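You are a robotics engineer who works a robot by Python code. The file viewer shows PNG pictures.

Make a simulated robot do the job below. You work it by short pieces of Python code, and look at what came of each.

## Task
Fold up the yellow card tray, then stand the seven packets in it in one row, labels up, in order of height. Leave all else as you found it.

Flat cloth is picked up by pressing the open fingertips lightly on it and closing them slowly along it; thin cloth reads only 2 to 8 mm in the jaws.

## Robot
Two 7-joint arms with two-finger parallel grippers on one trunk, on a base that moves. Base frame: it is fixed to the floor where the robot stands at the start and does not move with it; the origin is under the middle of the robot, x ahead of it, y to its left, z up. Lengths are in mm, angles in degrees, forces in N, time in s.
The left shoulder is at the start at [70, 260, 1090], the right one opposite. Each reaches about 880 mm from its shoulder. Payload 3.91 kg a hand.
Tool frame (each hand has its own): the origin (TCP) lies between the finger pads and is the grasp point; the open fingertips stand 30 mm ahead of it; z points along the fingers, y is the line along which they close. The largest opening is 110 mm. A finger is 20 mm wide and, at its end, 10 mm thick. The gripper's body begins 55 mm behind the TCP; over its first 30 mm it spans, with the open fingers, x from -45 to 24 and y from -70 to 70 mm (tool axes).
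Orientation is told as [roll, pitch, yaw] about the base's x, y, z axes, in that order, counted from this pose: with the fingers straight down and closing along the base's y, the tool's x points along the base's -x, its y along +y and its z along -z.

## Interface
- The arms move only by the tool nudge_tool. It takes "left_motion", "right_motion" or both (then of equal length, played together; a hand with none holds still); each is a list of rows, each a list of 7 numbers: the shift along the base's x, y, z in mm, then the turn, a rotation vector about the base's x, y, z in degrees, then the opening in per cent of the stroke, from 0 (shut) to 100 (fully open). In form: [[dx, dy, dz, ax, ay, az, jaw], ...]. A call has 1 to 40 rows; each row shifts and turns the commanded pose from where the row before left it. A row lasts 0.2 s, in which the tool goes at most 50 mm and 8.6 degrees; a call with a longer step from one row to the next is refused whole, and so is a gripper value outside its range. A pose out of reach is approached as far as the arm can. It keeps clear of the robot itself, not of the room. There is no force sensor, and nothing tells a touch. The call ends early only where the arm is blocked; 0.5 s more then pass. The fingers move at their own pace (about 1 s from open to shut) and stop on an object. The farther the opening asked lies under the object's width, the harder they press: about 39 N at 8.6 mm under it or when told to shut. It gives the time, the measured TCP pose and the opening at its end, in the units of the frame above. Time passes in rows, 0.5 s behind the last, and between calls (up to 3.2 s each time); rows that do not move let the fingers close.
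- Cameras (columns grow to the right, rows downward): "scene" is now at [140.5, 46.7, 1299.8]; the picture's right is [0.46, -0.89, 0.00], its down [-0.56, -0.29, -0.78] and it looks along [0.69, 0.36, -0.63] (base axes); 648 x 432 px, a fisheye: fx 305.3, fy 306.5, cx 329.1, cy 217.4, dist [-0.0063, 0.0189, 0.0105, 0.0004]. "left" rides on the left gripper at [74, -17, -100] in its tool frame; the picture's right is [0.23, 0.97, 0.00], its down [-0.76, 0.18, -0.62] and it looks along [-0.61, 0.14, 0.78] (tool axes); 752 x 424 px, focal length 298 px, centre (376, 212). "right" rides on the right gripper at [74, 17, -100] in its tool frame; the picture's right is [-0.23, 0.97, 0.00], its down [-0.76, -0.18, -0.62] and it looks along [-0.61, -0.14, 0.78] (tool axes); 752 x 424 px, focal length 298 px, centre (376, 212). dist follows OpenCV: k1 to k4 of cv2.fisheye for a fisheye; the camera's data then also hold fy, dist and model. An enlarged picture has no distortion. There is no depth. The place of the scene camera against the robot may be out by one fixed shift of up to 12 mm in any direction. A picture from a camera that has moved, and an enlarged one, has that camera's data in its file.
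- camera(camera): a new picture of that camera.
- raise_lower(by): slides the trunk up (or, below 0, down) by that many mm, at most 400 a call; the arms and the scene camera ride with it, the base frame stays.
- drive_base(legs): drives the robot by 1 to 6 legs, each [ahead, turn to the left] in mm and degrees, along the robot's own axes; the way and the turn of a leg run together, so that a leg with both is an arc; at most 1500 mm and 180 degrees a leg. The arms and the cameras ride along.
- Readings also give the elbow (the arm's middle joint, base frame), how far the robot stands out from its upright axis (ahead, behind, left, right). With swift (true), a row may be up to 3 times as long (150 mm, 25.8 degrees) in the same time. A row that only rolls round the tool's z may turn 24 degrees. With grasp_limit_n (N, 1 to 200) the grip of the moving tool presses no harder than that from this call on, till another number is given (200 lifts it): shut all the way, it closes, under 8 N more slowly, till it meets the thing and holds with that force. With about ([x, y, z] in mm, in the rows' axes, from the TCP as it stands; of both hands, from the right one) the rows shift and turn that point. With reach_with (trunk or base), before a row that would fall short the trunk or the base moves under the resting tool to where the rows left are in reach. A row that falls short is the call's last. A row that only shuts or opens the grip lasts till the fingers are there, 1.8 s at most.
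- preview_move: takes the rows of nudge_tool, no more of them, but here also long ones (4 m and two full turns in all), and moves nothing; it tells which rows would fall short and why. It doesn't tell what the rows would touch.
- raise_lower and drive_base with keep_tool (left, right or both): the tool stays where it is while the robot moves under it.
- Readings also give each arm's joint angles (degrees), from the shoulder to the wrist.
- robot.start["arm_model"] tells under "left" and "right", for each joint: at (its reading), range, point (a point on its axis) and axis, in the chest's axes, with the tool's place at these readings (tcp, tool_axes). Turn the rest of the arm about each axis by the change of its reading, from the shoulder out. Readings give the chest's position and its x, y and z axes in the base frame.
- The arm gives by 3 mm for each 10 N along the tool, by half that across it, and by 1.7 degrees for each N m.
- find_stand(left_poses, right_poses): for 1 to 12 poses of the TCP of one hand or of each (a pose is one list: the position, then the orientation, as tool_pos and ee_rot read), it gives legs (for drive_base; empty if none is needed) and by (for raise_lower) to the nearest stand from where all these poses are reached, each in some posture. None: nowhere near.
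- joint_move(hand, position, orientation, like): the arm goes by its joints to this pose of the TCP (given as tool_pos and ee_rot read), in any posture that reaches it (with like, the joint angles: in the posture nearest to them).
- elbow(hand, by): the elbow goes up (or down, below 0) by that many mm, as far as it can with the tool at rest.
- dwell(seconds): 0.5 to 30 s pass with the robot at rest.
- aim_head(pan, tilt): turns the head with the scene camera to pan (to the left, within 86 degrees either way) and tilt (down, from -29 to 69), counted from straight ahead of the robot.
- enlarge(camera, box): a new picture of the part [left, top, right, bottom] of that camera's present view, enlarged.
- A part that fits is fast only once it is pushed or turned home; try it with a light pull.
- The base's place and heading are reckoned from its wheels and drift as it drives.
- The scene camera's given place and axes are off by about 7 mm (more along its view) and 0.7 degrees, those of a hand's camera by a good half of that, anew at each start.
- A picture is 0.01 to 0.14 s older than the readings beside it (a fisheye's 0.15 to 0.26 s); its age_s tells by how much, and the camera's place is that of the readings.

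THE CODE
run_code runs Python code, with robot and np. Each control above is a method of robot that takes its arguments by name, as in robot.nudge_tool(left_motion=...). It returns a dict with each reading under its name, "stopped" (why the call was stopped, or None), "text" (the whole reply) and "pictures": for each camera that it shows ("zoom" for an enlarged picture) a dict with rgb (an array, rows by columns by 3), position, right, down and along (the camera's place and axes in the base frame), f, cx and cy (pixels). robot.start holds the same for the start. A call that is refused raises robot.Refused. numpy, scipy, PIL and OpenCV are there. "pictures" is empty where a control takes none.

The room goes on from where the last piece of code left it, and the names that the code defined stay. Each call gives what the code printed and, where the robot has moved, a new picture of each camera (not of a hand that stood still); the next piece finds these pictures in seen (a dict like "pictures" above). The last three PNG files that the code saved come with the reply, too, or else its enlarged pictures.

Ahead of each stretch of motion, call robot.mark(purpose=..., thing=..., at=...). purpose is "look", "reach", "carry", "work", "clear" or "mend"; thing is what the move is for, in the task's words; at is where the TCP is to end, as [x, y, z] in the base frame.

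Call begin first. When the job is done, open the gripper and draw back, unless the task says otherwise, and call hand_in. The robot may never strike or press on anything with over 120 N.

Request:
begin()

```text
The code runs in /workdir/runs/start0.
time_s: 0.0
left_tool_pos: [400.4, 466.3, 1054.9]
left_ee_rot: [0.0, 0.0, 0.1]
left_opening: 110.1
left_joint angles: [-10.8, 137.9, 11.6, 114.2, -63.2, 40.1, 134.0]
left_elbow: [156.2, 508.2, 1364.5]
right_tool_pos: [316.1, 18.5, 1081.2]
right_ee_rot: [0.0, -0.1, 0.0]
right_opening: 109.6
right_joint angles: [130.1, -0.3, -78.0, 114.1, -80.8, 40.6, -147.7]
right_elbow: [355.4, -227.4, 1337.5]
trunk travel left (down, up): [-600.0, 340.0]
robot x, y, heading: [-0.9, -1.2, 0.2]
stands out: [454.0, 284.0, 591.0, 323.0]
chest position: [-1.1, -1.3, 1089.7]
chest axes: [[1.0, 0.0, -0.0001], [0.0, 1.0, -0.0002], [0.0001, 0.0002, 1.0]]
head pan, tilt: [27.2, 38.8]
at 0 s; pictures: scene, right, left
```

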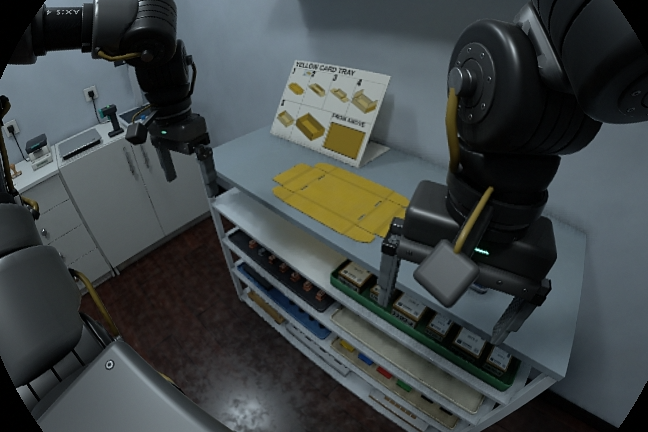

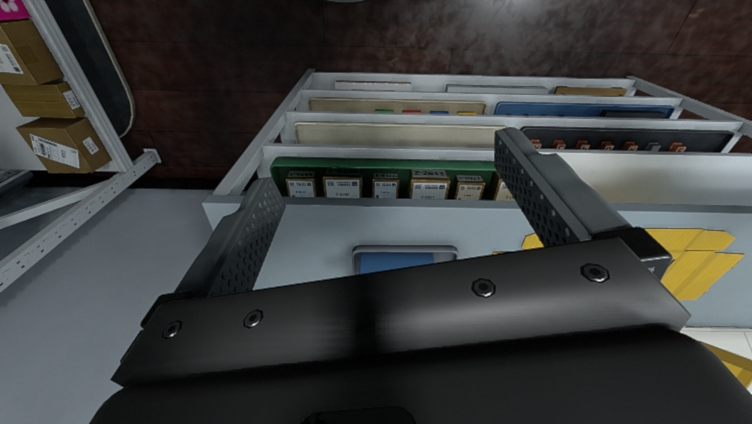

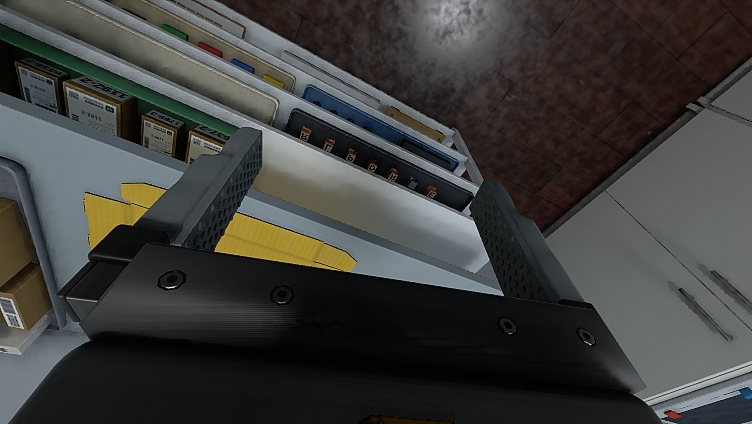

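```python
import pprint
from PIL import Image
print(robot.start.keys())
pprint.pprint({k:v for k,v in robot.start.items() if k not in ('pictures','text')})
for k,p in robot.start['pictures'].items():
    print(k,{a:b for a,b in p.items() if a!='rgb'})
r=robot.enlarge(camera='scene',box=[265,50,400,175])
Image.fromarray(r['pictures']['zoom']['rgb']).save('a.png')
print({a:b for a,b in r['pictures']['zoom'].items() if a!='rgb'}, r['pictures']['zoom']['rgb'].shape)
r=robot.enlarge(camera='scene',box=[260,145,420,255])
Image.fromarray(r['pictures']['zoom']['rgb']).save('b.png')
```

```text
dict_keys(['stopped', 'text', 'time_s', 'left_tool_pos', 'left_ee_rot', 'left_opening', 'left_joint angles', 'left_elbow', 'right_tool_pos', 'right_ee_rot', 'right_opening', 'right_joint angles', 'right_elbow', 'trunk travel left (down, up)', 'robot x, y, heading', 'stands out', 'chest position', 'chest axes', 'head pan, tilt', 'pictures', 'arm_model'])
{'arm_model': {'left': {'at': [-10.76,
                               137.94,
                               11.58,
                               114.16,
                               -63.18,
                               40.14,
                               133.98],
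                        'axis': [[0.0, -1.0, -0.0002],
                                 [0.9824, 0.0, -0.1866],
                                 [-0.1386, -0.6698, -0.7295],
                                 [0.0747, 0.7275, -0.6821],
                                 [-0.5306, -0.5501, -0.6448],
                                 [-0.7198, 0.6942, 0.0001],
                                 [-0.0001, -0.0002, 1.0]],
                        'point': [[69.9, 187.6, 0.1],
                                  [69.9, 259.9, 0.1],
                                  [85.6, 336.0, 83.0],
                                  [152.9, 508.7, 274.6],
                                  [365.3, 430.6, 214.6],
                                  [400.0, 466.6, 155.3],
                                  [400.0, 466.6, 100.3]],
                        'range': [[-66.0, 170.0],
                                  [-23.0, 147.0],
                                  [-147.0, 147.0],
                                  [2.0, 144.0],
                                  [-84.0, 84.0],
                                  [-115.0, 115.0],
                                  [-172.0, 172.0]],
                        'slides': [False,
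                                   False,
                                   False,
                                   False,
                                   False,
                                   False,
                                   False],
                        'tcp': [400.0, 466.7, -34.7],
                        'tool_axes': [[-1.0, -0.0004, -0.0001],
                                      [-0.0004, 1.0, 0.0002],
                                      [0.0001, 0.0002, -1.0]]},
               'right': {'at': [130.09,
                                -0.3,
                                -78.04,
                                114.13,
                                -80.79,
                                40.61,
                                -147.74],
                         'axis': [[0.0, -1.0, -0.0002],
                                  [0.6441, 0.0002, -0.765],
                                  [0.765, 0.0051, 0.644],
                                  [-0.6292, -0.2074, 0.749],
                                  [0.6419, 0.4046, 0.6513],
                                  [-0.5332, 0.846, 0.0],
                                  [0.0005, 0.0003, -1.0]],
                         'point': [[69.9, -188.0, 0.0],
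                                   [69.9, -260.4, 0.0],
                                   [156.7, -259.8, 73.1],
                                   [355.1, -228.1, 248.6],
                                   [273.3, -8.9, 240.6],
                                   [316.0, 18.1, 181.7],
                                   [316.0, 18.1, 126.7]],
                         'range': [[-66.0, 170.0],
                                   [-23.0, 147.0],
                                   [-147.0, 147.0],
                                   [2.0, 144.0],
                                   [-84.0, 84.0],
                                   [-115.0, 115.0],
                                   [-172.0, 172.0]],
                         'slides': [False,
                                    False,
                                    False,
                                    False,
                                    False,
                                    False,
                                    False],
                         'tcp': [316.1, 18.1, -8.3],
                         'tool_axes': [[-1.0, 0.0007, -0.0005],
                                       [0.0007, 1.0, 0.0003],
                                       [0.0005, 0.0003, -1.0]]}},
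 'chest axes': [[1.0, 0.0, -0.0001],
                [0.0, 1.0, -0.0002],
                [0.0001, 0.0002, 1.0]],
 'chest position': [-1.1, -1.3, 1089.7],
 'head pan, tilt': [27.2, 38.8],
 'left_ee_rot': [0.0, 0.0, 0.1],
 'left_elbow': [156.2, 508.2, 1364.5],
 'left_joint angles': [-10.8, 137.9, 11.6, 114.2, -63.2, 40.1, 134.0],
 'left_opening': 110.1,
 'left_tool_pos': [400.4, 466.3, 1054.9],
 'right_ee_rot': [0.0, -0.1, 0.0],
 'right_elbow': [355.4, -227.4, 1337.5],
 'right_joint angles': [130.1, -0.3, -78.0, 114.1, -80.8, 40.6, -147.7],
 'right_opening': 109.6,
 'right_tool_pos': [316.1, 18.5, 1081.2],
 'robot x, y, heading': [-0.9, -1.2, 0.2],
 'stands out': [454.0, 284.0, 591.0, 323.0],
 'stopped': None,
 'time_s': 0.0,
 'trunk travel left (down, up)': [-600.0, 340.0]}
scene {'position': array([ 140.5,   46.7, 1299.8]), 'right': array([ 4.569e-01, -8.895e-01,  1.000e-04]), 'down': array([-0.5577, -0.2866, -0.779 ]), 'along': array([ 0.693 ,  0.3558, -0.627 ]), 'f': 305.3, 'cx': 329.1, 'cy': 217.4, 'fy': 306.5, 'dist': array([-0.0063,  0.0189,  0.0105,  0.0004]), 'model': 'fisheye', 'age_s': 0.176}
right {'position': array([ 243.1,   36.2, 1180.5]), 'right': array([ 2.269e-01,  9.739e-01, -7.000e-04]), 'down': array([ 0.7614, -0.1769,  0.6237]), 'along': array([ 0.6073, -0.142 , -0.7817]), 'f': 298.4, 'cx': 376.0, 'cy': 212.0, 'age_s': 0.056}
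left {'position': array([ 325.5,  449.2, 1155.3]), 'right': array([-2.281e-01,  9.737e-01, -1.000e-04]), 'down': array([0.7614, 0.1784, 0.6232]), 'along': array([ 0.6068,  0.142 , -0.782 ]), 'f': 298.4, 'cx': 376.0, 'cy': 212.0, 'age_s': 0.046}
{'position': array([ 140.5,   46.7, 1299.8]), 'right': array([ 4.569e-01, -8.895e-01,  1.000e-04]), 'down': array([-0.5577, -0.2866, -0.779 ]), 'along': array([ 0.693 ,  0.3558, -0.627 ]), 'f': 1292.7, 'cx': 307.1, 'cy': 814.8, 'age_s': 0.176} (648, 648, 3)
at 0 s; pictures: a.png, b.png
```

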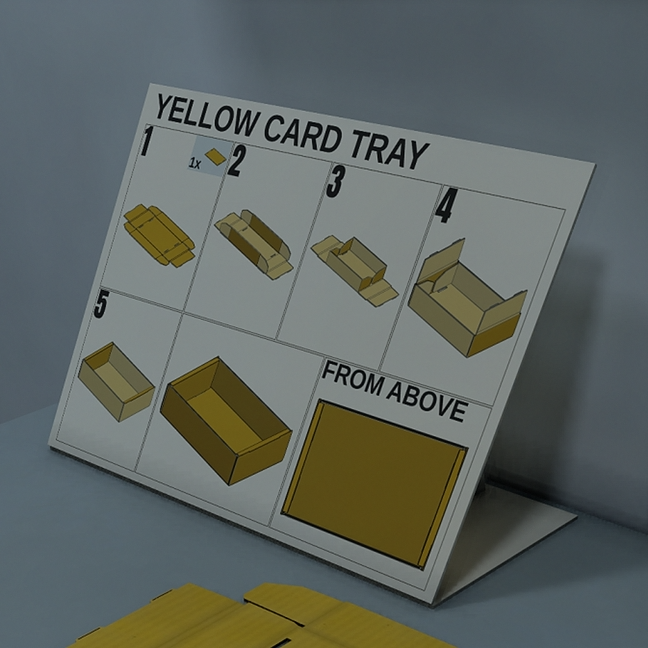

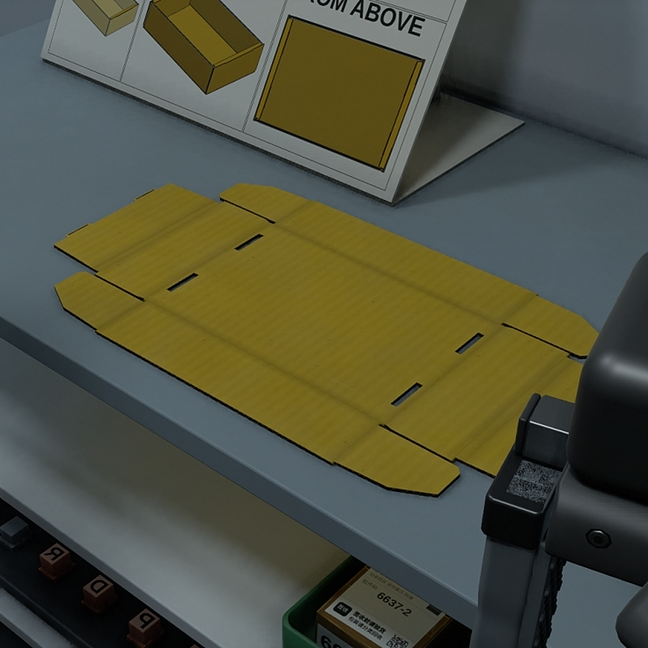

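```python
def zoom(cam,box,name=None,gain=1.0):
    r=robot.enlarge(camera=cam,box=box)
    p=r['pictures']['zoom']
    if name:
        Image.fromarray(np.clip(p['rgb']*gain,0,255).astype(np.uint8)).save(name)
    return p
zoom('scene',[283,70,333,110],'a.png',1.7)
zoom('scene',[325,78,385,120],'b.png',1.7)
zoom('scene',[272,100,332,150],'c.png',1.7)
```

```text
at 0 s; pictures: a.png, b.png, c.png
```

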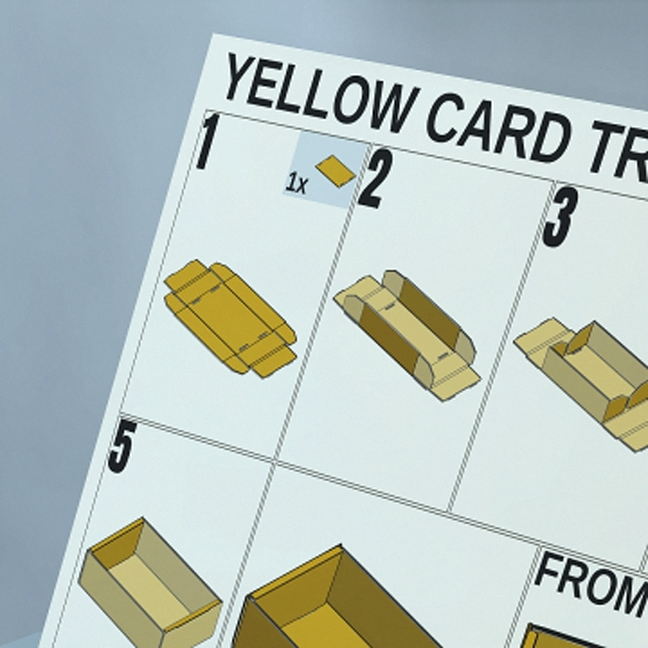

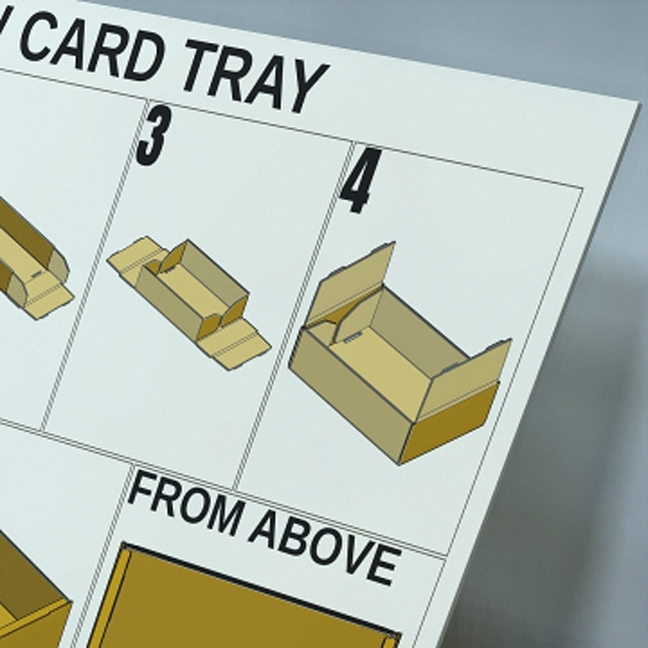

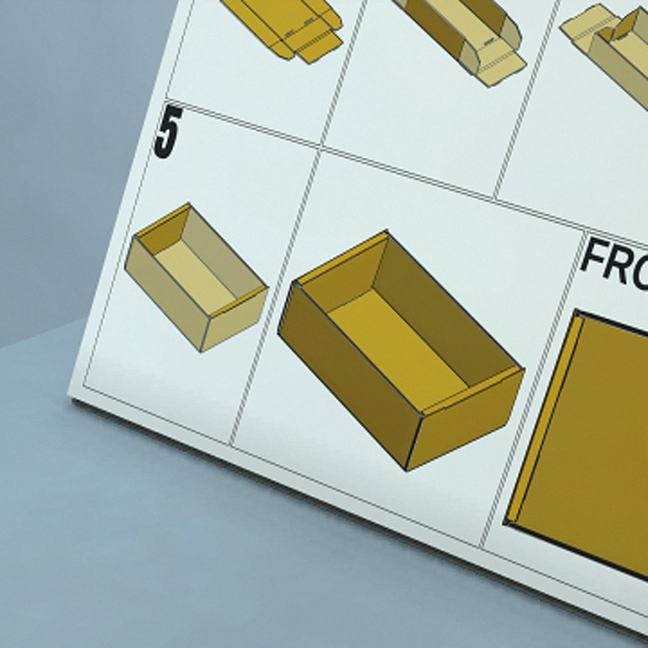

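```python
zoom('left',[0,120,200,400],'a.png',1.5)
zoom('right',[250,130,550,300],'b.png',1.5)
zoom('scene',[320,240,530,400],'c.png',1.7)
```

```text
at 0 s; pictures: a.png, b.png, c.png
```

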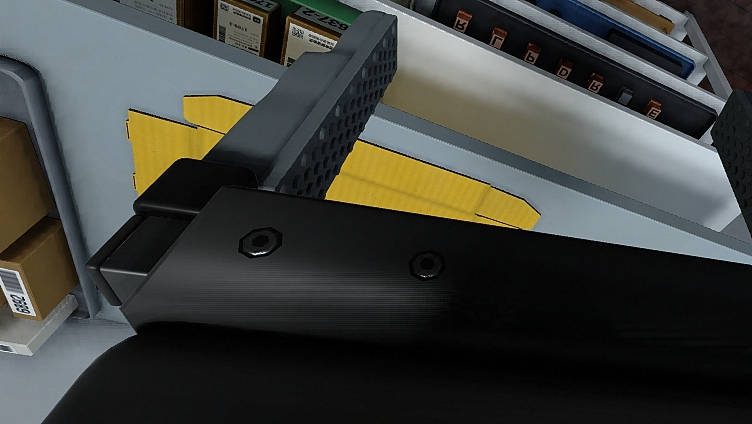

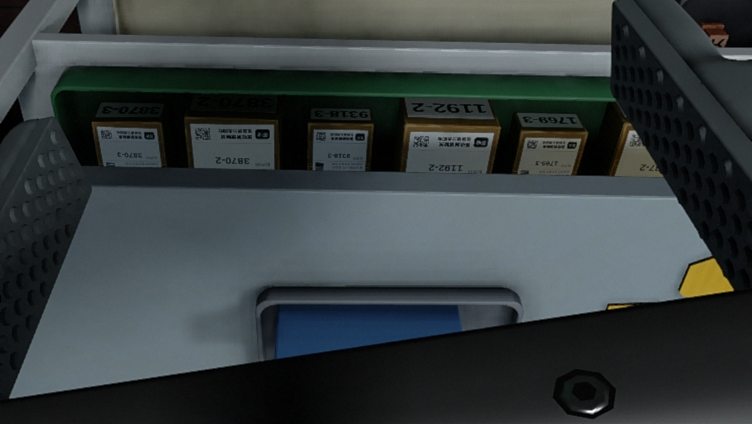

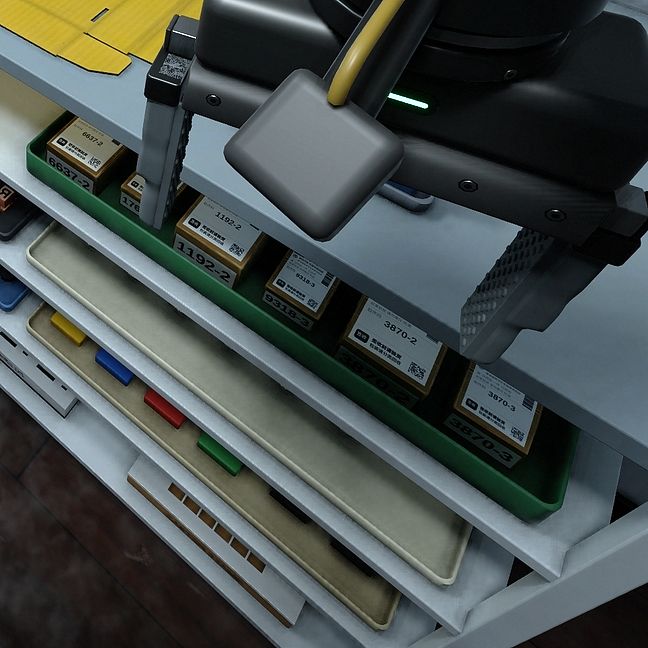

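```python
import cv2
def ray(p,u,v):
    if p.get('model')=='fisheye':
        K=np.array([[p['f'],0,p['cx']],[0,p['fy'],p['cy']],[0,0,1]])
        xy=cv2.fisheye.undistortPoints(np.array([[[u,v]]],float),K,np.array(p['dist']))[0,0]
    else:
        xy=[(u-p['cx'])/p['f'],(v-p['cy'])/p.get('fy',p['f'])]
    d=xy[0]*np.array(p['right'])+xy[1]*np.array(p['down'])+np.array(p['along'])
    return np.array(p['position'],float),d/np.linalg.norm(d)
def onz(p,u,v,z):
    o,d=ray(p,u,v); return o+d*(z-o[2])/d[2]
def tri(*obs):
    A=np.zeros((3,3));b=np.zeros(3);rs=[]
    for p,u,v in obs:
        o,d=ray(p,u,v);M=np.eye(3)-np.outer(d,d);A+=M;b+=M@o;rs.append((o,M))
    X=np.linalg.solve(A,b)
    return X,[round(float(np.linalg.norm(M@(X-o))),1) for o,M in rs]
def proj(p,X):
    X=np.atleast_2d(np.array(X,float))-np.array(p['position'])
    c=np.stack([X@p['right'],X@p['down'],X@p['along']],1)
    if p.get('model')=='fisheye':
        K=np.array([[p['f'],0,p['cx']],[0,p['fy'],p['cy']],[0,0,1]])
        return cv2.fisheye.distortPoints((c[:,:2]/c[:,2:])[None],K,np.array(p['dist']))[0]
    return np.stack([p['cx']+p['f']*c[:,0]/c[:,2],p['cy']+p.get('fy',p['f'])*c[:,1]/c[:,2]],1)
np.set_printoptions(precision=1,suppress=True)
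zs=zoom('scene',[335,195,415,255],'a.png',1.7)
zl=zoom('left',[70,165,190,255],'b.png',1.2)
zr=zoom('right',[640,200,752,310],'c.png',1.2)
```

```text
at 0 s; pictures: a.png, b.png, c.png
```

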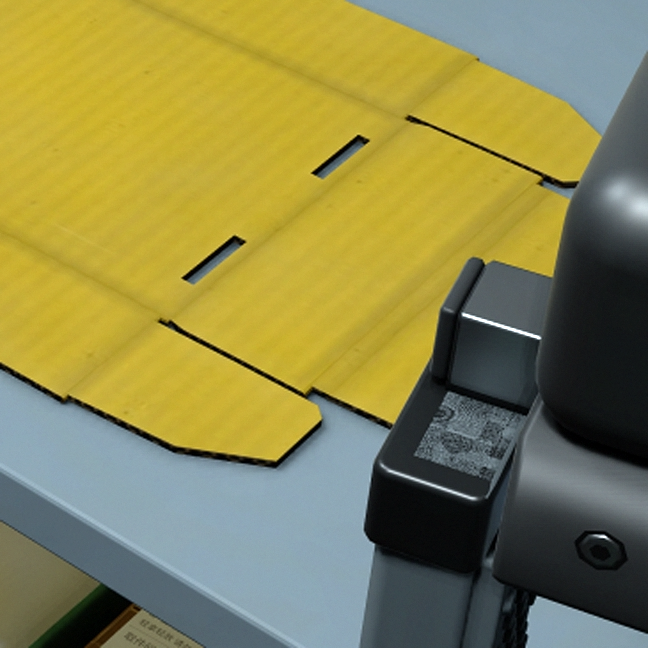

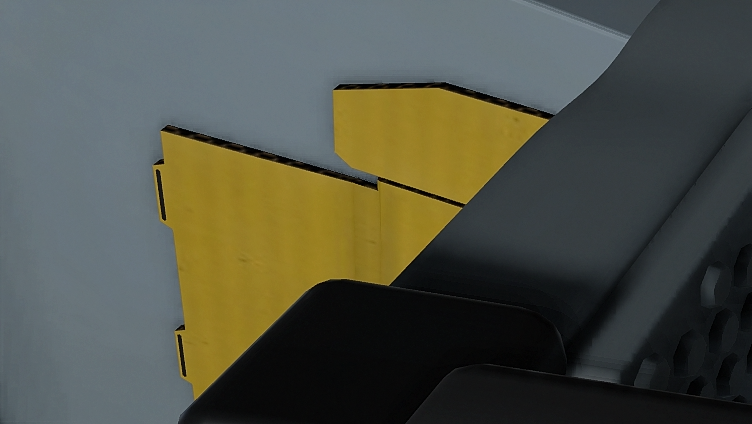

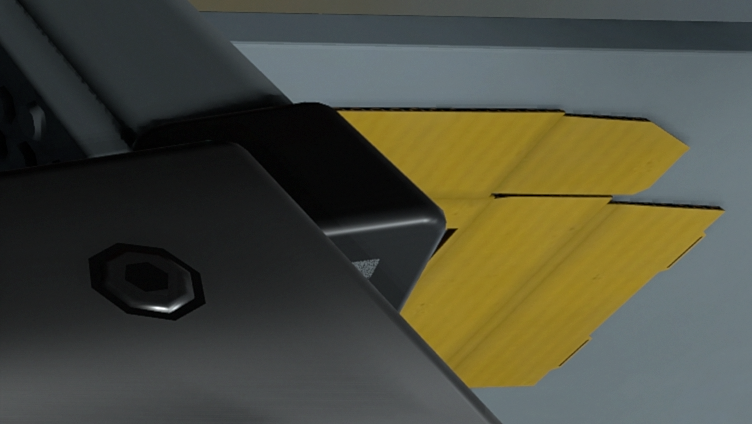

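```python
print(tri((zs,277,460),(zl,334,90)))
print(tri((zs,177,446),(zl,441,88)))
print(tri((zs,320,421),(zl,335,152)))
print(tri((zs,312,387),(zl,378,190)))
zs2=zoom('scene',[265,155,335,215],'a.png',1.7)
zl2=zoom('left',[270,215,370,285],'b.png',1.2)
zr2=zoom('right',[490,215,590,275],'c.png',1.2)
```

```text
(array([600.8, 185.4, 844.9]), [4.1, 4.1])
(array([594.5, 212.4, 843.8]), [4.1, 4.1])
(array([621.8, 180.4, 845. ]), [3.4, 3.4])
(array([634.5, 187.5, 844.3]), [3.7, 3.7])
at 0 s; pictures: a.png, b.png, c.png
```

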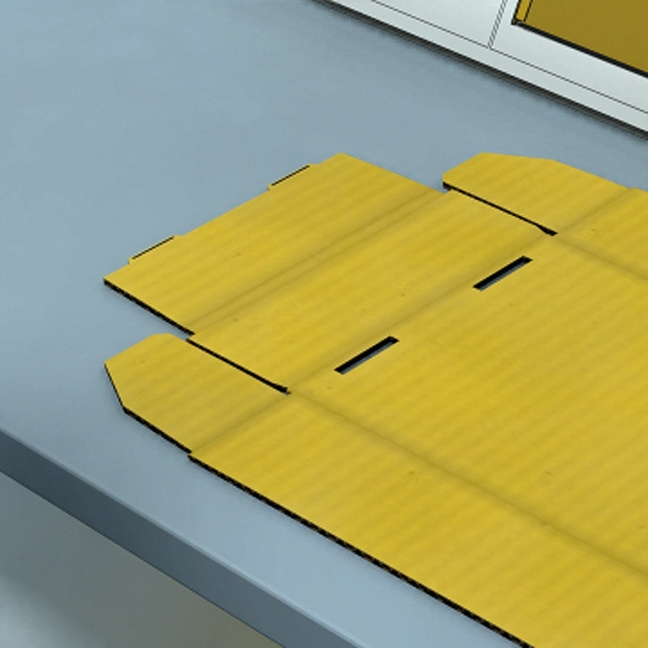

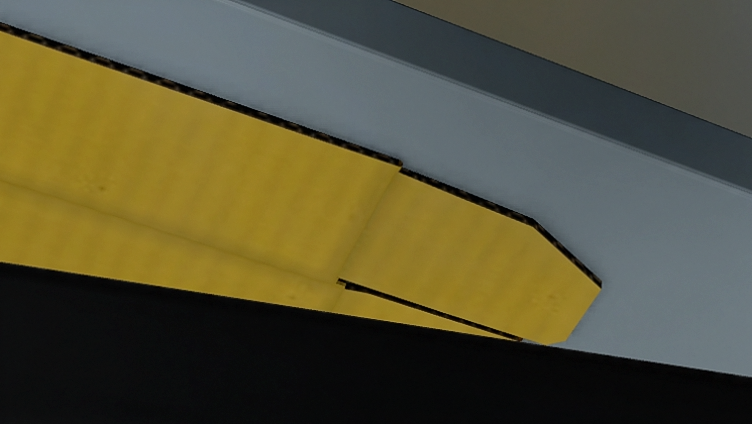

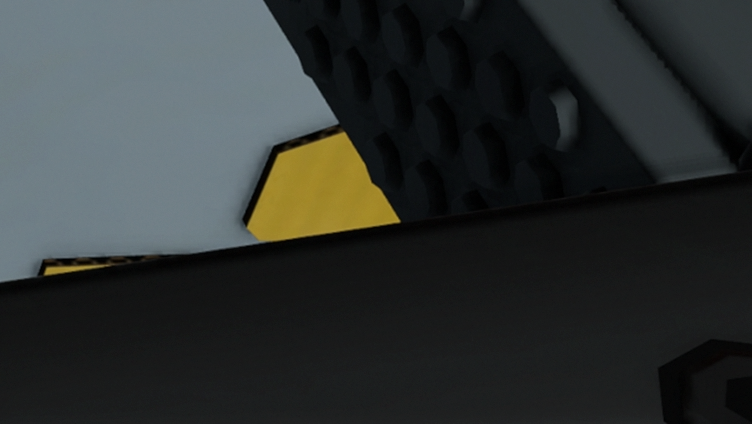

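```python
print('L-R')
print(tri((zr2,277,152),(zl,334,90)))
print(tri((zr2,248,226),(zl,335,152)))
print(tri((zr2,45,266),(zl,161,131)))
print(tri((zr,689,148),(zl2,601,289)))
print(tri((zr,648,121),(zl2,533,224)))
print(tri((zr,565,113),(zl2,402,166)))
print('S-R')
print(tri((zr,689,148),(zs2,105,360)))
print(tri((zr,648,121),(zs2,124,404)))
print(tri((zr,724,210),(zs2,104,278)))
print(tri((zr2,277,152),(zs,277,460)))
print('S-L')
print(tri((zl2,601,289),(zs2,105,360)))
print(tri((zl2,533,224),(zs2,124,404)))
```

```text
L-R
(array([597.4, 187.8, 846.6]), [2.6, 2.6])
(array([618.5, 182.9, 847.4]), [2.6, 2.6])
(array([621.7, 139.3, 847.2]), [2.6, 2.6])
(array([673.2, 499.9, 846.5]), [3.2, 3.2])
(array([655.1, 479.2, 845. ]), [3.1, 3.1])
(array([642.2, 445.1, 845.5]), [3.3, 3.3])
S-R
(array([658.3, 480.2, 863.2]), [1.1, 1.1])
(array([643.6, 462.9, 860. ]), [1.4, 1.4])
(array([698.8, 509.3, 864.2]), [0.9, 0.9])
(array([581.5, 179.1, 867.1]), [1.6, 1.6])
S-L
(array([681.4, 501.1, 840. ]), [3.9, 3.9])
(array([661.8, 479.7, 840.2]), [4.3, 4.3])
at 0 s; pictures: none, as the robot has not moved
```

```python
def topview(p,z,xr,yr,s=2.0,gain=1.5,name=None,grid=50):
    # image up = +x, left = +y
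    H=int((xr[1]-xr[0])*s);W=int((yr[1]-yr[0])*s)
    X=xr[1]-(np.arange(H)+.5)/s;Y=yr[1]-(np.arange(W)+.5)/s
    XX,YY=np.meshgrid(X,Y,indexing='ij')
    P=np.stack([XX,YY,np.full_like(XX,z)],-1).reshape(-1,3)
    uv=proj(p,P).reshape(H,W,2).astype(np.float32)
    im=cv2.remap(np.ascontiguousarray(p['rgb']),uv[...,0],uv[...,1],cv2.INTER_CUBIC)
    im=np.clip(im*gain,0,255).astype(np.uint8)
    if grid:
        for x in range(int(np.ceil(xr[0]/grid)*grid),int(xr[1]),grid):
            r=int((xr[1]-x)*s);cv2.line(im,(0,r),(8,r),(255,0,0),1);cv2.putText(im,str(x),(10,r+4),0,.4,(255,0,0),1)
        for y in range(int(np.ceil(yr[0]/grid)*grid),int(yr[1]),grid):
            c=int((yr[1]-y)*s);cv2.line(im,(c,0),(c,8),(255,0,0),1);cv2.putText(im,str(y),(c-12,20),0,.4,(255,0,0),1)
    if name: Image.fromarray(im).save(name)
    return im
zb=zoom('scene',[265,150,415,250])
topview(zb,847,(520,940),(100,600),2.0,1.5,'a.png')
topview(robot.start['pictures']['scene'],844,(300,1200),(-400,1000),0.7,1.5,'b.png',100);
```

```text
at 0 s; pictures: a.png, b.png
```

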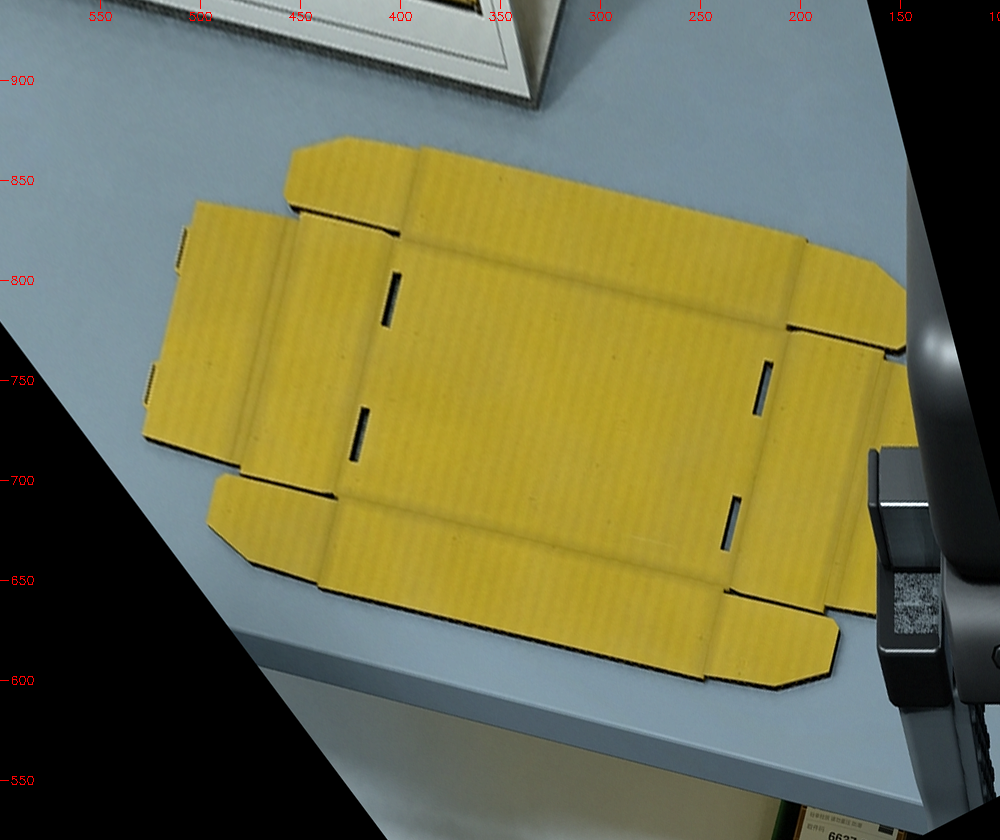

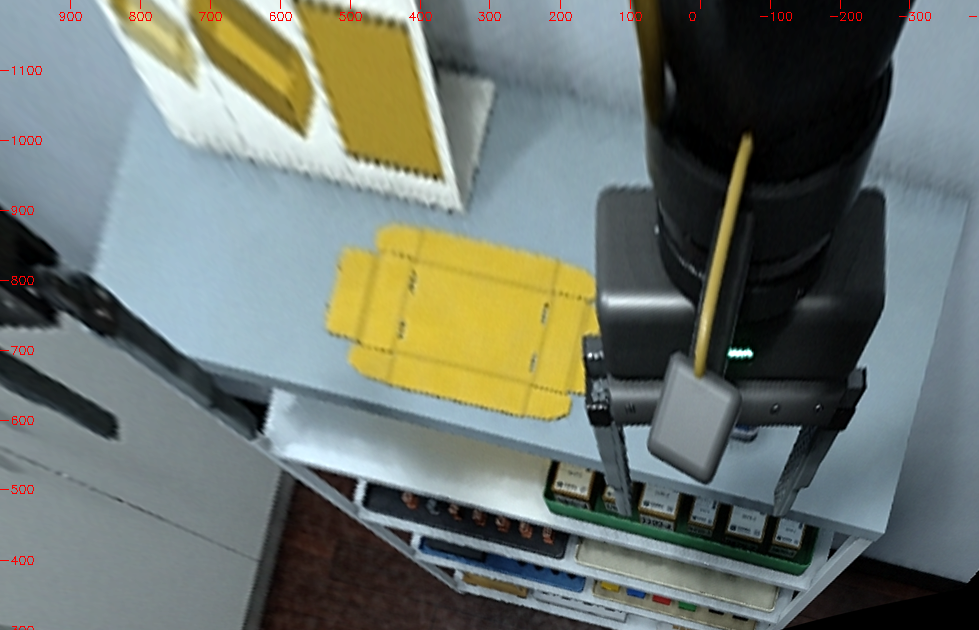

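```python
from scipy.spatial.transform import Rotation as Rot
S0=robot.start['pictures']
print('bin',onz(S0['right'],353,247,870),onz(S0['right'],458,247,870), onz(S0['left'],20,165,870),onz(S0['left'],60,330,870))
print('table edge',onz(S0['right'],202,203,845),onz(S0['right'],750,211,845),onz(S0['left'],0,105,845),onz(S0['left'],500,285,845))
print('cab floor',onz(S0['scene'],110,277,0),onz(S0['scene'],210,218,0),onz(S0['left'],545,235,0),onz(S0['left'],700,105,0))
print('cab top',onz(S0['scene'],58,170,900),onz(S0['scene'],130,133,900))
AM=robot.start['arm_model']
R0=np.diag([-1.,1,-1])
def rotm(rpy): return Rot.from_euler('xyz',rpy,degrees=True).as_matrix()@R0
def rpy_of(R): return Rot.from_matrix(R@R0.T).as_euler('xyz',degrees=True)
def fk(h,q,full=False):
    m=AM[h];R=np.eye(3);t=np.zeros(3);ax=[];pt=[]
    for i in range(7):
        a=np.array(m['axis'][i]);a/=np.linalg.norm(a);p=np.array(m['point'][i])
        ax.append(R@a);pt.append(R@p+t)
        Ri=Rot.from_rotvec(a*np.radians(q[i]-m['at'][i])).as_matrix()
        t=t+R@(p-Ri@p);R=R@Ri
    P=R@np.array(m['tcp'])+t;RT=R@np.array(m['tool_axes']).T
    return (P,RT,np.array(ax),np.array(pt)) if full else (P,RT)
def ik(h,P,R,q0,it=60,margin=3):
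    rg=np.array(AM[h]['range']);lo=rg[:,0]+margin;hi=rg[:,1]-margin;q=np.clip(np.array(q0,float),lo,hi)
    for k in range(it):
        p,r,ax,pt=fk(h,q,True)
        e=np.r_[P-p,200*Rot.from_matrix(R@r.T).as_rotvec()]
        if np.linalg.norm(e)<0.3:break
        J=np.vstack([np.cross(ax,p-pt).T,200*ax.T])
        w=np.ones(7)
        for _ in range(3):
            Jw=J*w;dq=np.degrees(w*(Jw.T@np.linalg.solve(Jw@Jw.T+25*np.eye(6),e)))
            bad=((q<=lo+1e-6)&(dq<0))|((q>=hi-1e-6)&(dq>0))
            if not bad.any():break
            w[bad]=0
        m=np.abs(dq).max()
        if m>15:dq*=15/m
        q=np.clip(q+dq,lo,hi)
    return q,np.linalg.norm(e)
for h in ('left','right'):
    pt=np.array(AM[h]['point']);print(h,np.linalg.norm(pt[3]-pt[1]),np.linalg.norm(pt[5]-pt[3]),np.linalg.norm(np.array(AM[h]['tcp'])-pt[5]))
zoom('scene',[0,60,230,290],'a.png',1.6);
```

```text
bin [540.7 -68.  870. ] [575.6  82.1 870. ] [571.6 109.5 870. ] [937.9  13.  870. ]
table edge [ 432.6 -259.2  845. ] [623.3 497.6 845. ] [517.2  94.6 845. ] [669.7 740.1 845. ]
cab floor [ 390.7 1760.1    0. ] [1182.3 1537.8    0. ] [1169.6 1562.3    0. ] [ 424.4 1753.5    0. ]
cab top [ 361.2 1344.3  900. ] [ 703.3 1292.6  900. ]
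left 379.65864931540807 277.60279177270536 190.00002631578766
right 379.7160649748704 258.10629593250917 190.00002631578766
at 0 s; pictures: a.png
```

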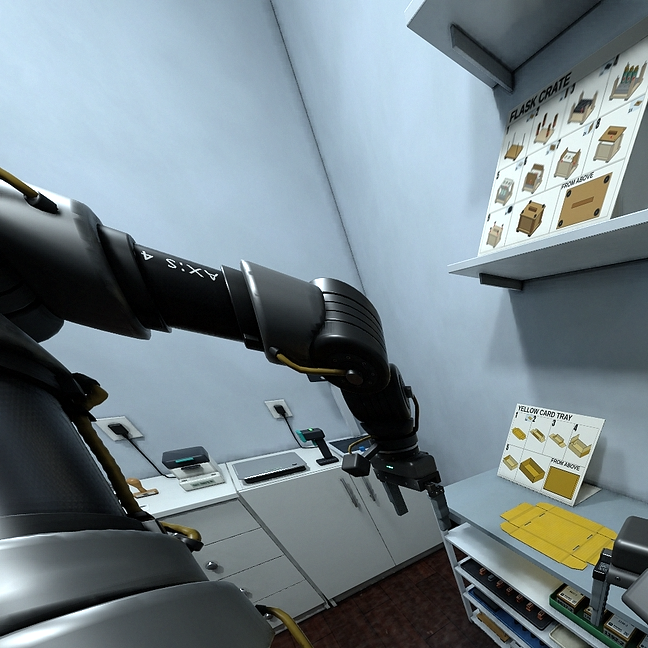

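```python
rng=np.random.default_rng(0)
def margins(h,q):
    rg=np.array(AM[h]['range']);return np.minimum(q-rg[:,0],rg[:,1]-q)
def best(h,P,R,n=14):
    rg=np.array(AM[h]['range']);out=[]
    for k in range(n):
        q0=np.array(AM[h]['at']) if k==0 else rng.uniform(rg[:,0]*.8,rg[:,1]*.9)
        q,e=ik(h,np.array(P,float),R,q0,it=50)
        if e<1: out.append((margins(h,q).min(),q))
    out.sort(key=lambda t:-t[0]);return out
import time;t=time.time()
for cz in (1090,1200,1000):
  print('chest',cz)
  for h,P,rpy in [('right',(385,-30,875),(0,0,90)),('right',(620,-30,875),(0,0,90)),('right',(620,-30,875),(0,0,-90)),('right',(500,-160,875),(0,0,0)),('right',(500,-40,875),(20,0,0)),('left',(500,50,875),(-20,0,0)),('left',(500,50,875),(0,20,-90)),('left',(500,160,875),(0,0,0))]:
    o=best(h,np.array(P)-[0,0,cz],rotm(rpy))
    print(h,P,rpy,len(o),(round(o[0][0]),o[0][1],fk(h,o[0][1],True)[3][3]+[0,0,cz]) if o else None)
print(time.time()-t)
```

```text
chest 1090
right (385, -30, 875) (0, 0, 90) 0 None
right (620, -30, 875) (0, 0, 90) 2 (5, array([ 114.9,  -10.9, -141.7,   66.2,  -43.4,   43.3,   84.3]), array([ 413.8, -169.7, 1223.1]))
right (620, -30, 875) (0, 0, -90) 1 (5, array([ 103.1,   -7.2, -112.3,   52. ,  -78.9,   24.9, -120.9]), array([ 434.8, -184.6, 1162.8]))
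right (500, -160, 875) (0, 0, 0) 0 None
right (500, -40, 875) (20, 0, 0) 2 (3, array([ 123.3,    7.5, -139. ,  107.5,  -19. ,   17.4, -168.9]), array([ 398.5, -289.8, 1278.1]))
left (500, 50, 875) (-20, 0, 0) 2 (3, array([ 125. ,    7.1, -142.8,  108.4,  -15.1,   17.6, -168.7]), array([ 393.5,  287.9, 1286.6]))
left (500, 50, 875) (0, 20, -90) 2 (5, array([ 113.5,  -10.6, -120.2,   86.6,  -78.6,   26.2,   88.8]), array([ 412.8,  163.9, 1222. ]))
left (500, 160, 875) (0, 0, 0) 0 None
chest 1200
right (385, -30, 875) (0, 0, 90) 2 (12, array([  93.7,    1.8, -108. ,  115. ,  -72.2,   -4. ,  112. ]), array([ 448.9, -242.6, 1215.2]))
right (620, -30, 875) (0, 0, 90) 3 (15, array([  93.8,   -8.5, -120.8,   50.9,  -67. ,   22.2,   62.9]), array([ 440.5, -178.3, 1209. ]))
right (620, -30, 875) (0, 0, -90) 3 (11, array([  91.2,   -8.1, -113.5,   47.3,  -73. ,   16.7, -122.4]), array([ 440.8, -179.1, 1195.5]))
right (500, -160, 875) (0, 0, 0) 0 None
right (500, -40, 875) (20, 0, 0) 3 (8, array([ 75.8,  18.8, -82.4,  96.9, -74.8,  -8.1, 164.1]), array([ 427.9, -352.9, 1113.6]))
left (500, 50, 875) (-20, 0, 0) 3 (5, array([ 84.1,  20.4, -96.3,  99.6, -63. ,  -2.7, 167.4]), array([ 433. ,  363.1, 1159.2]))
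left (500, 50, 875) (0, 20, -90) 4 (4, array([  97.4,  -11.1, -120.3,   79.7,  -80.3,   12.6,   87.7]), array([ 435.1,  161. , 1231.8]))
left (500, 160, 875) (0, 0, 0) 2 (3, array([ 87.7,  23. , -98.7, 101.1, -80.9,  -3.9, 168. ]), array([ 429.8,  379.3, 1181. ]))
chest 1000
right (385, -30, 875) (0, 0, 90) 1 (3, array([114.5,   6. , -88.9, 118.8, -80.9,  23. , 114.9]), array([ 415.1, -268.9, 1158. ]))
right (620, -30, 875) (0, 0, 90) 2 (3, array([ 113.7,  -10.1, -119. ,   49. ,  -81. ,   39. ,   56.1]), array([ 412.7, -167.1, 1134. ]))
right (620, -30, 875) (0, 0, -90) 3 (12, array([ 120.8,  -10.6, -134.9,   60.5,  -58. ,   50.2, -106.6]), array([ 397.2, -169.1, 1169.4]))
right (500, -160, 875) (0, 0, 0) 0 None
right (500, -40, 875) (20, 0, 0) 2 (4, array([ 129.9,   12.6, -128.8,  106.7,  -29.3,   27.3, -168.5]), array([ 369.9, -319.1, 1225.2]))
left (500, 50, 875) (-20, 0, 0) 2 (3, array([ 130.8,   13.4, -130.7,  107.6,  -27.9,   27.5, -168.9]), array([ 365.9,  324.4, 1229. ]))
left (500, 50, 875) (0, 20, -90) 1 (3, array([ 124.6,  -10.6, -119.3,   85.5,  -81. ,   36.8,   83.3]), array([ 380.7,  163.9, 1195.9]))
left (500, 160, 875) (0, 0, 0) 0 None
19.53686285018921
at 0 s; pictures: none, as the robot has not moved
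```

```python
def skew(a): return np.array([[0,-a[2],a[1]],[a[2],0,-a[0]],[-a[1],a[0],0]])
MD={}
for h in AM:
    m=AM[h];A=np.array(m['axis']);A/=np.linalg.norm(A,axis=1)[:,None]
    U,_,Vt=np.linalg.svd(np.array(m['tool_axes']).T)
    MD[h]=dict(A=A,P=np.array(m['point']),K=[skew(a) for a in A],at=np.array(m['at']),tcp=np.array(m['tcp']),RT=U@Vt,rg=np.array(m['range']))
def fkb(h,Q):
    m=MD[h];N=len(Q);R=np.tile(np.eye(3),(N,1,1));t=np.zeros((N,3));ax=np.zeros((N,7,3));pt=np.zeros((N,7,3))
    th=np.radians(Q-m['at'])
    for i in range(7):
        ax[:,i]=R@m['A'][i];pt[:,i]=R@m['P'][i]+t;K=m['K'][i]
        Ri=np.eye(3)+np.sin(th[:,i])[:,None,None]*K+(1-np.cos(th[:,i]))[:,None,None]*(K@K)
        R=R@Ri;t=pt[:,i]-R@m['P'][i]
    return R@m['tcp']+t,R@m['RT'],ax,pt
def ikb(h,P,R,Q,it=50,null=True):
    m=MD[h];lo=m['rg'][:,0]+1;hi=m['rg'][:,1]-1;Q=np.clip(Q,lo,hi)
    for k in range(it):
        p,r,ax,pt=fkb(h,Q)
        e=np.c_[P-p,200*Rot.from_matrix(R@r.transpose(0,2,1)).as_rotvec()]
        J=np.concatenate([np.cross(ax,p[:,None]-pt),200*ax],2).transpose(0,2,1)
        Jp=J.transpose(0,2,1)@np.linalg.inv(J@J.transpose(0,2,1)+20*np.eye(6))
        dq=np.degrees((Jp@e[...,None])[...,0])
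        if null and k<it-6:
            g=8*(np.exp(-(Q-lo)/12)-np.exp(-(hi-Q)/12))
            dq+=g-(Jp@(J@g[...,None]))[...,0]
        s=np.minimum(1,20/np.maximum(np.abs(dq).max(1),1e-9))
        Q=np.clip(Q+dq*s[:,None],lo,hi)
    return Q,np.linalg.norm(e,axis=1)
def bestb(h,P,R,n=40):
    rg=MD[h]['rg'];Q=rng.uniform(rg[:,0]*.8,rg[:,1]*.9,(n,7))
    Q,e=ikb(h,np.array(P,float),R,Q);Q=Q[e<1]
    if not len(Q):return []
    mg=np.minimum(Q-rg[:,0],rg[:,1]-Q).min(1);o=np.argsort(-mg)
    out=[]
    for i in o:
        if all(np.abs(Q[i]-q).max()>35 for _,q in out): out.append((mg[i],Q[i]))
    return out
t=time.time()
for cz in (1200,1280,1360):
  print('chest',cz)
  for h,P,rpy in [('right',(385,-30,875),(0,0,90)),('right',(620,-30,875),(0,0,90)),('right',(385,-30,875),(0,0,-90)),('right',(620,-30,875),(0,0,-90)),('right',(500,-160,875),(0,0,180)),('right',(500,-60,875),(0,0,180)),('right',(500,-50,875),(0,-20,90)),('right',(650,-350,900),(0,0,180))]:
    o=bestb(h,np.array(P)-[0,0,cz],rotm(rpy))
    print(P,rpy,[(round(a),np.round(q).astype(int).tolist()) for a,q in o[:2]])
print(time.time()-t)
```

```text
chest 1200
(385, -30, 875) (0, 0, 90) [(22, [100, -1, -117, 116, -61, -2, 114])]
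(620, -30, 875) (0, 0, 90) [(15, [93, -8, -120, 50, -68, 22, 62]), (1, [46, -15, -21, 66, 13, -114, -76])]
(385, -30, 875) (0, 0, -90) [(22, [100, -1, -117, 116, -61, -2, -66])]
(620, -30, 875) (0, 0, -90) [(15, [93, -8, -119, 50, -69, 21, -118]), (1, [45, -17, -15, 66, -2, -114, 114])]
(500, -160, 875) (0, 0, 180) [(22, [100, 19, -120, 104, -62, 3, -7])]
(500, -60, 875) (0, 0, 180) [(25, [101, 4, -122, 96, -58, 8, 1])]
(500, -50, 875) (0, -20, 90) [(33, [95, 18, -114, 101, -47, 3, 83])]
(650, -350, 900) (0, 0, 180) [(19, [99, 25, -127, 59, -65, 24, -53]), (16, [100, -7, 129, 61, 61, 26, 33])]
chest 1280
(385, -30, 875) (0, 0, 90) [(21, [89, -2, -120, 108, -61, -10, 107])]
(620, -30, 875) (0, 0, 90) [(11, [84, -12, -123, 39, -64, 20, 57]), (10, [55, -13, -8, 35, -68, -91, -6])]
(385, -30, 875) (0, 0, -90) [(22, [88, -1, -119, 108, -62, -10, -73])]
(620, -30, 875) (0, 0, -90) [(11, [85, -12, -127, 41, -61, 23, -120]), (7, [45, -16, -6, 52, -36, -101, 142])]
(500, -160, 875) (0, 0, 180) [(25, [90, 18, -121, 96, -59, -3, -12])]
(500, -60, 875) (0, 0, 180) [(24, [89, 3, -120, 88, -60, 0, -5])]
(500, -50, 875) (0, -20, 90) [(27, [76, 19, -99, 92, -57, -7, 69]), (2, [18, -21, -2, 96, 1, -113, -83])]
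(650, -350, 900) (0, 0, 180) [(23, [89, 23, -124, 51, -61, 20, -57]), (18, [90, -5, 127, 52, 59, 22, 37])]
chest 1360
(385, -30, 875) (0, 0, 90) [(22, [76, 0, -120, 96, -62, -17, 96]), (5, [6, -7, -33, 101, -7, -110, -51])]
(620, -30, 875) (0, 0, 90) [(11, [52, -12, -22, 27, -44, -75, -25]), (4, [43, -19, -16, 38, 24, -85, -89])]
(385, -30, 875) (0, 0, -90) [(22, [77, -1, -121, 97, -60, -17, -83]), (5, [6, -7, -32, 101, -7, -110, 130])]
(620, -30, 875) (0, 0, -90) [(11, [49, -12, -18, 33, -36, -81, 147]), (7, [42, -16, -17, 42, 5, -87, 108])]
(500, -160, 875) (0, 0, 180) [(27, [79, 16, -120, 85, -56, -8, -20]), (8, [16, -6, -6, 90, -15, -107, -158])]
(500, -60, 875) (0, 0, 180) [(25, [78, 2, -120, 76, -58, -5, -14]), (11, [19, -10, -21, 83, -7, -104, -151])]
(500, -50, 875) (0, -20, 90) [(37, [70, 16, -107, 82, -47, -7, 62]), (7, [20, -16, -17, 80, 58, -102, -126])]
(650, -350, 900) (0, 0, 180) [(30, [49, 13, 5, 37, -54, -85, -140]), (25, [48, 2, 4, 41, 47, -88, 129])]
1.480128526687622
at 0 s; pictures: none, as the robot has not moved
```

```python
def show(r,keys=('left_tool_pos','left_ee_rot','left_opening','right_tool_pos','right_ee_rot','right_opening')):
    global ST
    ST=r
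    print('stopped:',r['stopped'],'t',r.get('time_s'))
    for h in ('left','right'):
        if h+'_tool_pos' in r: print(h,r[h+'_tool_pos'],r[h+'_ee_rot'],r[h+'_opening'],'q',r.get(h+'_joint angles'))
    print('base',r.get('robot x, y, heading'),'chest',r.get('chest position'),'head',r.get('head pan, tilt'))
robot.mark(purpose='reach',thing='yellow card tray',at=[700,330,1000])
r=robot.drive_base(legs=[[0,76.2],[385,0],[126,-90],[55,0]])
show(r);print(r['text'])
```

```text
stopped: None t 10.8
left [746.8, 769.0, 1054.5] [0.0, -0.1, -15.5] 110.1 q [-10.8, 138.0, 11.6, 114.2, -63.2, 40.2, 134.0]
right [546.1, 360.2, 1081.2] [0.0, -0.1, -15.5] 109.6 q [130.0, -0.3, -78.0, 114.2, -80.8, 40.6, -147.7]
base [238.1, 425.9, -15.6] chest [236.4, 426.2, 1089.5] head [27.2, 38.8]
time_s: 10.8
left_tool_pos: [746.8, 769.0, 1054.5]
left_ee_rot: [0.0, -0.1, -15.5]
left_opening: 110.1
left_joint angles: [-10.8, 138.0, 11.6, 114.2, -63.2, 40.2, 134.0]
left_elbow: [523.0, 874.8, 1362.0]
right_tool_pos: [546.1, 360.2, 1081.2]
right_ee_rot: [0.0, -0.1, -15.5]
right_opening: 109.6
right_joint angles: [130.0, -0.3, -78.0, 114.2, -80.8, 40.6, -147.7]
right_elbow: [520.0, 112.1, 1337.9]
trunk travel left (down, up): [-600.0, 340.0]
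robot x, y, heading: [238.1, 425.9, -15.6]
stands out: [453.0, 284.0, 590.0, 323.0]
chest position: [236.4, 426.2, 1089.5]
chest axes: [[0.9633, -0.2684, 0.0009], [0.2684, 0.9633, 0.0], [-0.0009, 0.0003, 1.0]]
head pan, tilt: [27.2, 38.8]
at 11 s; pictures: scene, right, left
```

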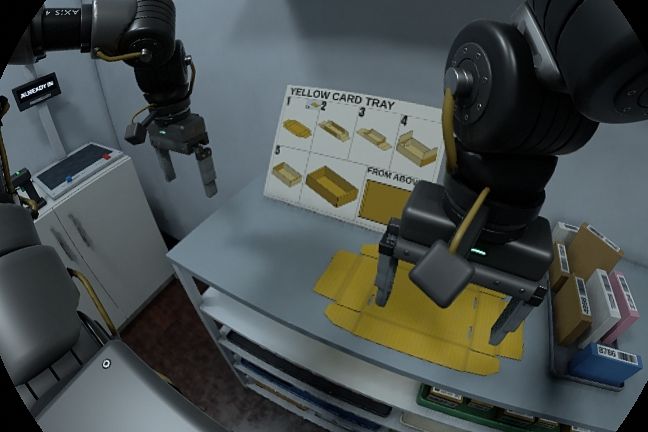

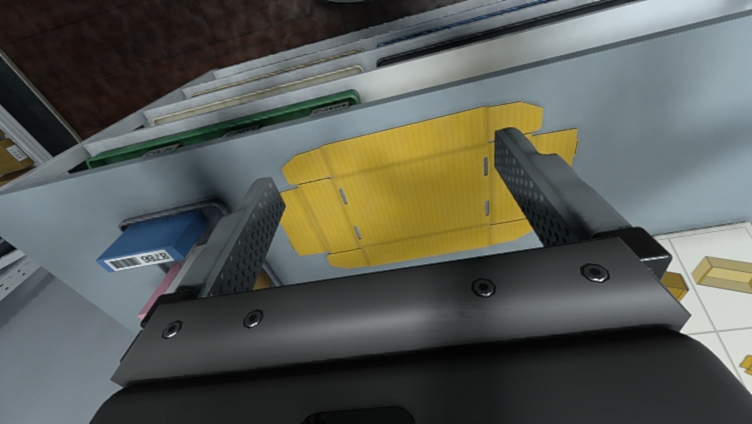

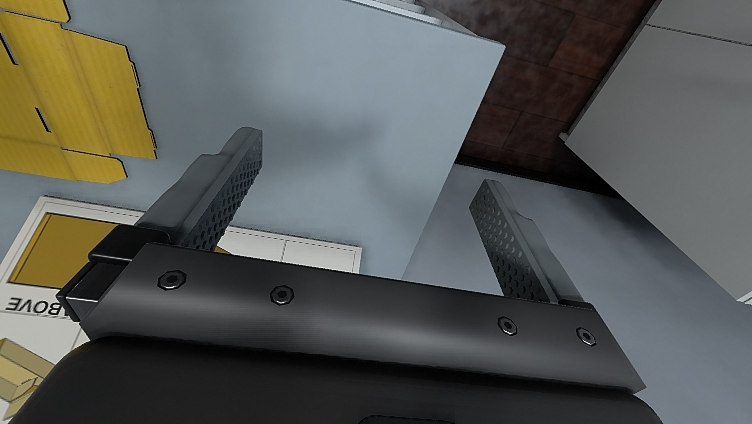

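```python
S1=dict(seen)
pk1=zoom('scene',[535,210,648,400],'a.png',1.7)
r1=zoom('right',[270,90,590,280],'b.png',1.3)
l1=zoom('left',[0,0,200,200],'c.png',1.3)
```

```text
at 11 s; pictures: a.png, b.png, c.png
```

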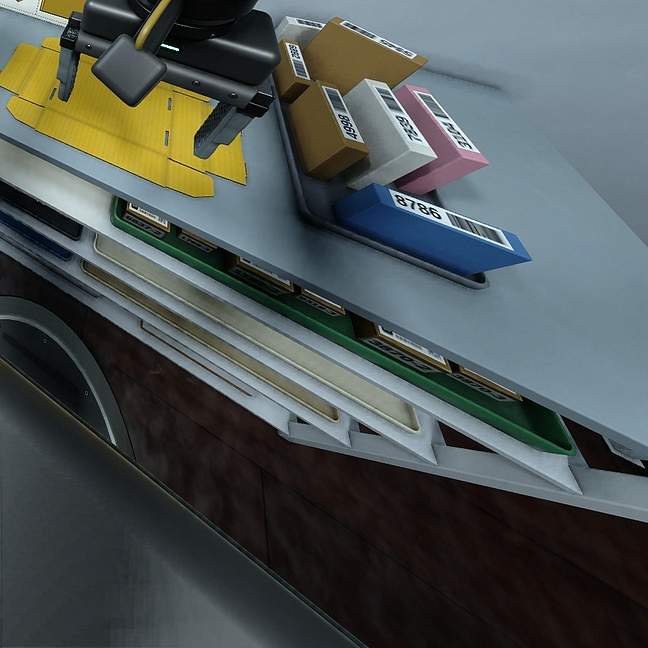

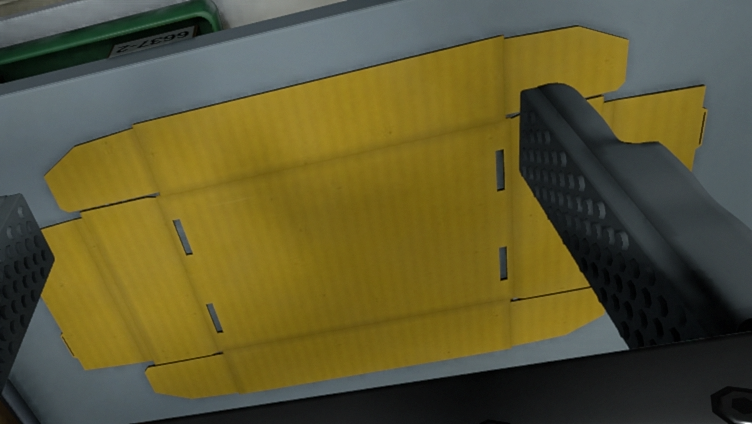

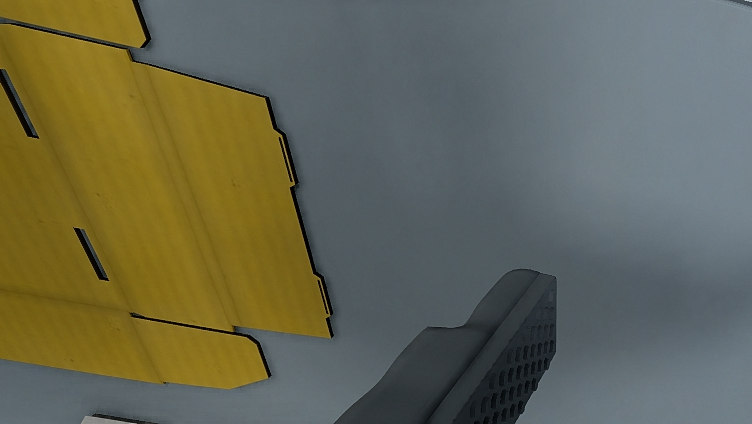

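```python
class Fr:
    def __init__(s,o,psi): s.o=np.array(o,float);s.psi=psi;s.R=Rot.from_euler('z',psi,degrees=True).as_matrix()
    def w(s,p): return np.array(p,float)@s.R.T+s.o
    def l(s,P): return (np.array(P,float)-s.o)@s.R
F=Fr([735,318,844],-13.6)
def topl(p,z,ar,br,s=2.0,gain=1.4,name=None,grid=20,fr=None):
    fr=fr or F
    H=int((ar[1]-ar[0])*s);W=int((br[1]-br[0])*s)
    X=ar[1]-(np.arange(H)+.5)/s;Y=br[1]-(np.arange(W)+.5)/s
    XX,YY=np.meshgrid(X,Y,indexing='ij')
    P=fr.w(np.stack([XX,YY,np.full_like(XX,z)],-1).reshape(-1,3))
    uv=proj(p,P).reshape(H,W,2).astype(np.float32)
    im=cv2.remap(np.ascontiguousarray(p['rgb']),uv[...,0],uv[...,1],cv2.INTER_CUBIC)
    im=np.clip(im*gain,0,255).astype(np.uint8)
    if grid:
        for x in range(int(np.ceil(ar[0]/grid)*grid),int(ar[1]),grid):
            r=int((ar[1]-x)*s);cv2.line(im,(0,r),(8,r),(255,0,0),1);cv2.putText(im,str(x),(10,r+4),0,.35,(255,0,0),1)
        for y in range(int(np.ceil(br[0]/grid)*grid),int(br[1]),grid):
            c=int((br[1]-y)*s);cv2.line(im,(c,0),(c,8),(255,0,0),1);cv2.putText(im,str(y),(c-12,20),0,.35,(255,0,0),1)
    if name: Image.fromarray(im).save(name)
    return im
s1=zoom('scene',[305,235,535,385])
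topl(r1,3,(-150,150),(-230,230),2.5,1.3,'a.png');topl(s1,3,(-150,150),(-230,230),2.5,1.5,'b.png');topl(S1['left'],3,(-150,150),(-230,230),2.5,1.3,'c.png');
```

```text
at 11 s; pictures: a.png, b.png, c.png
```

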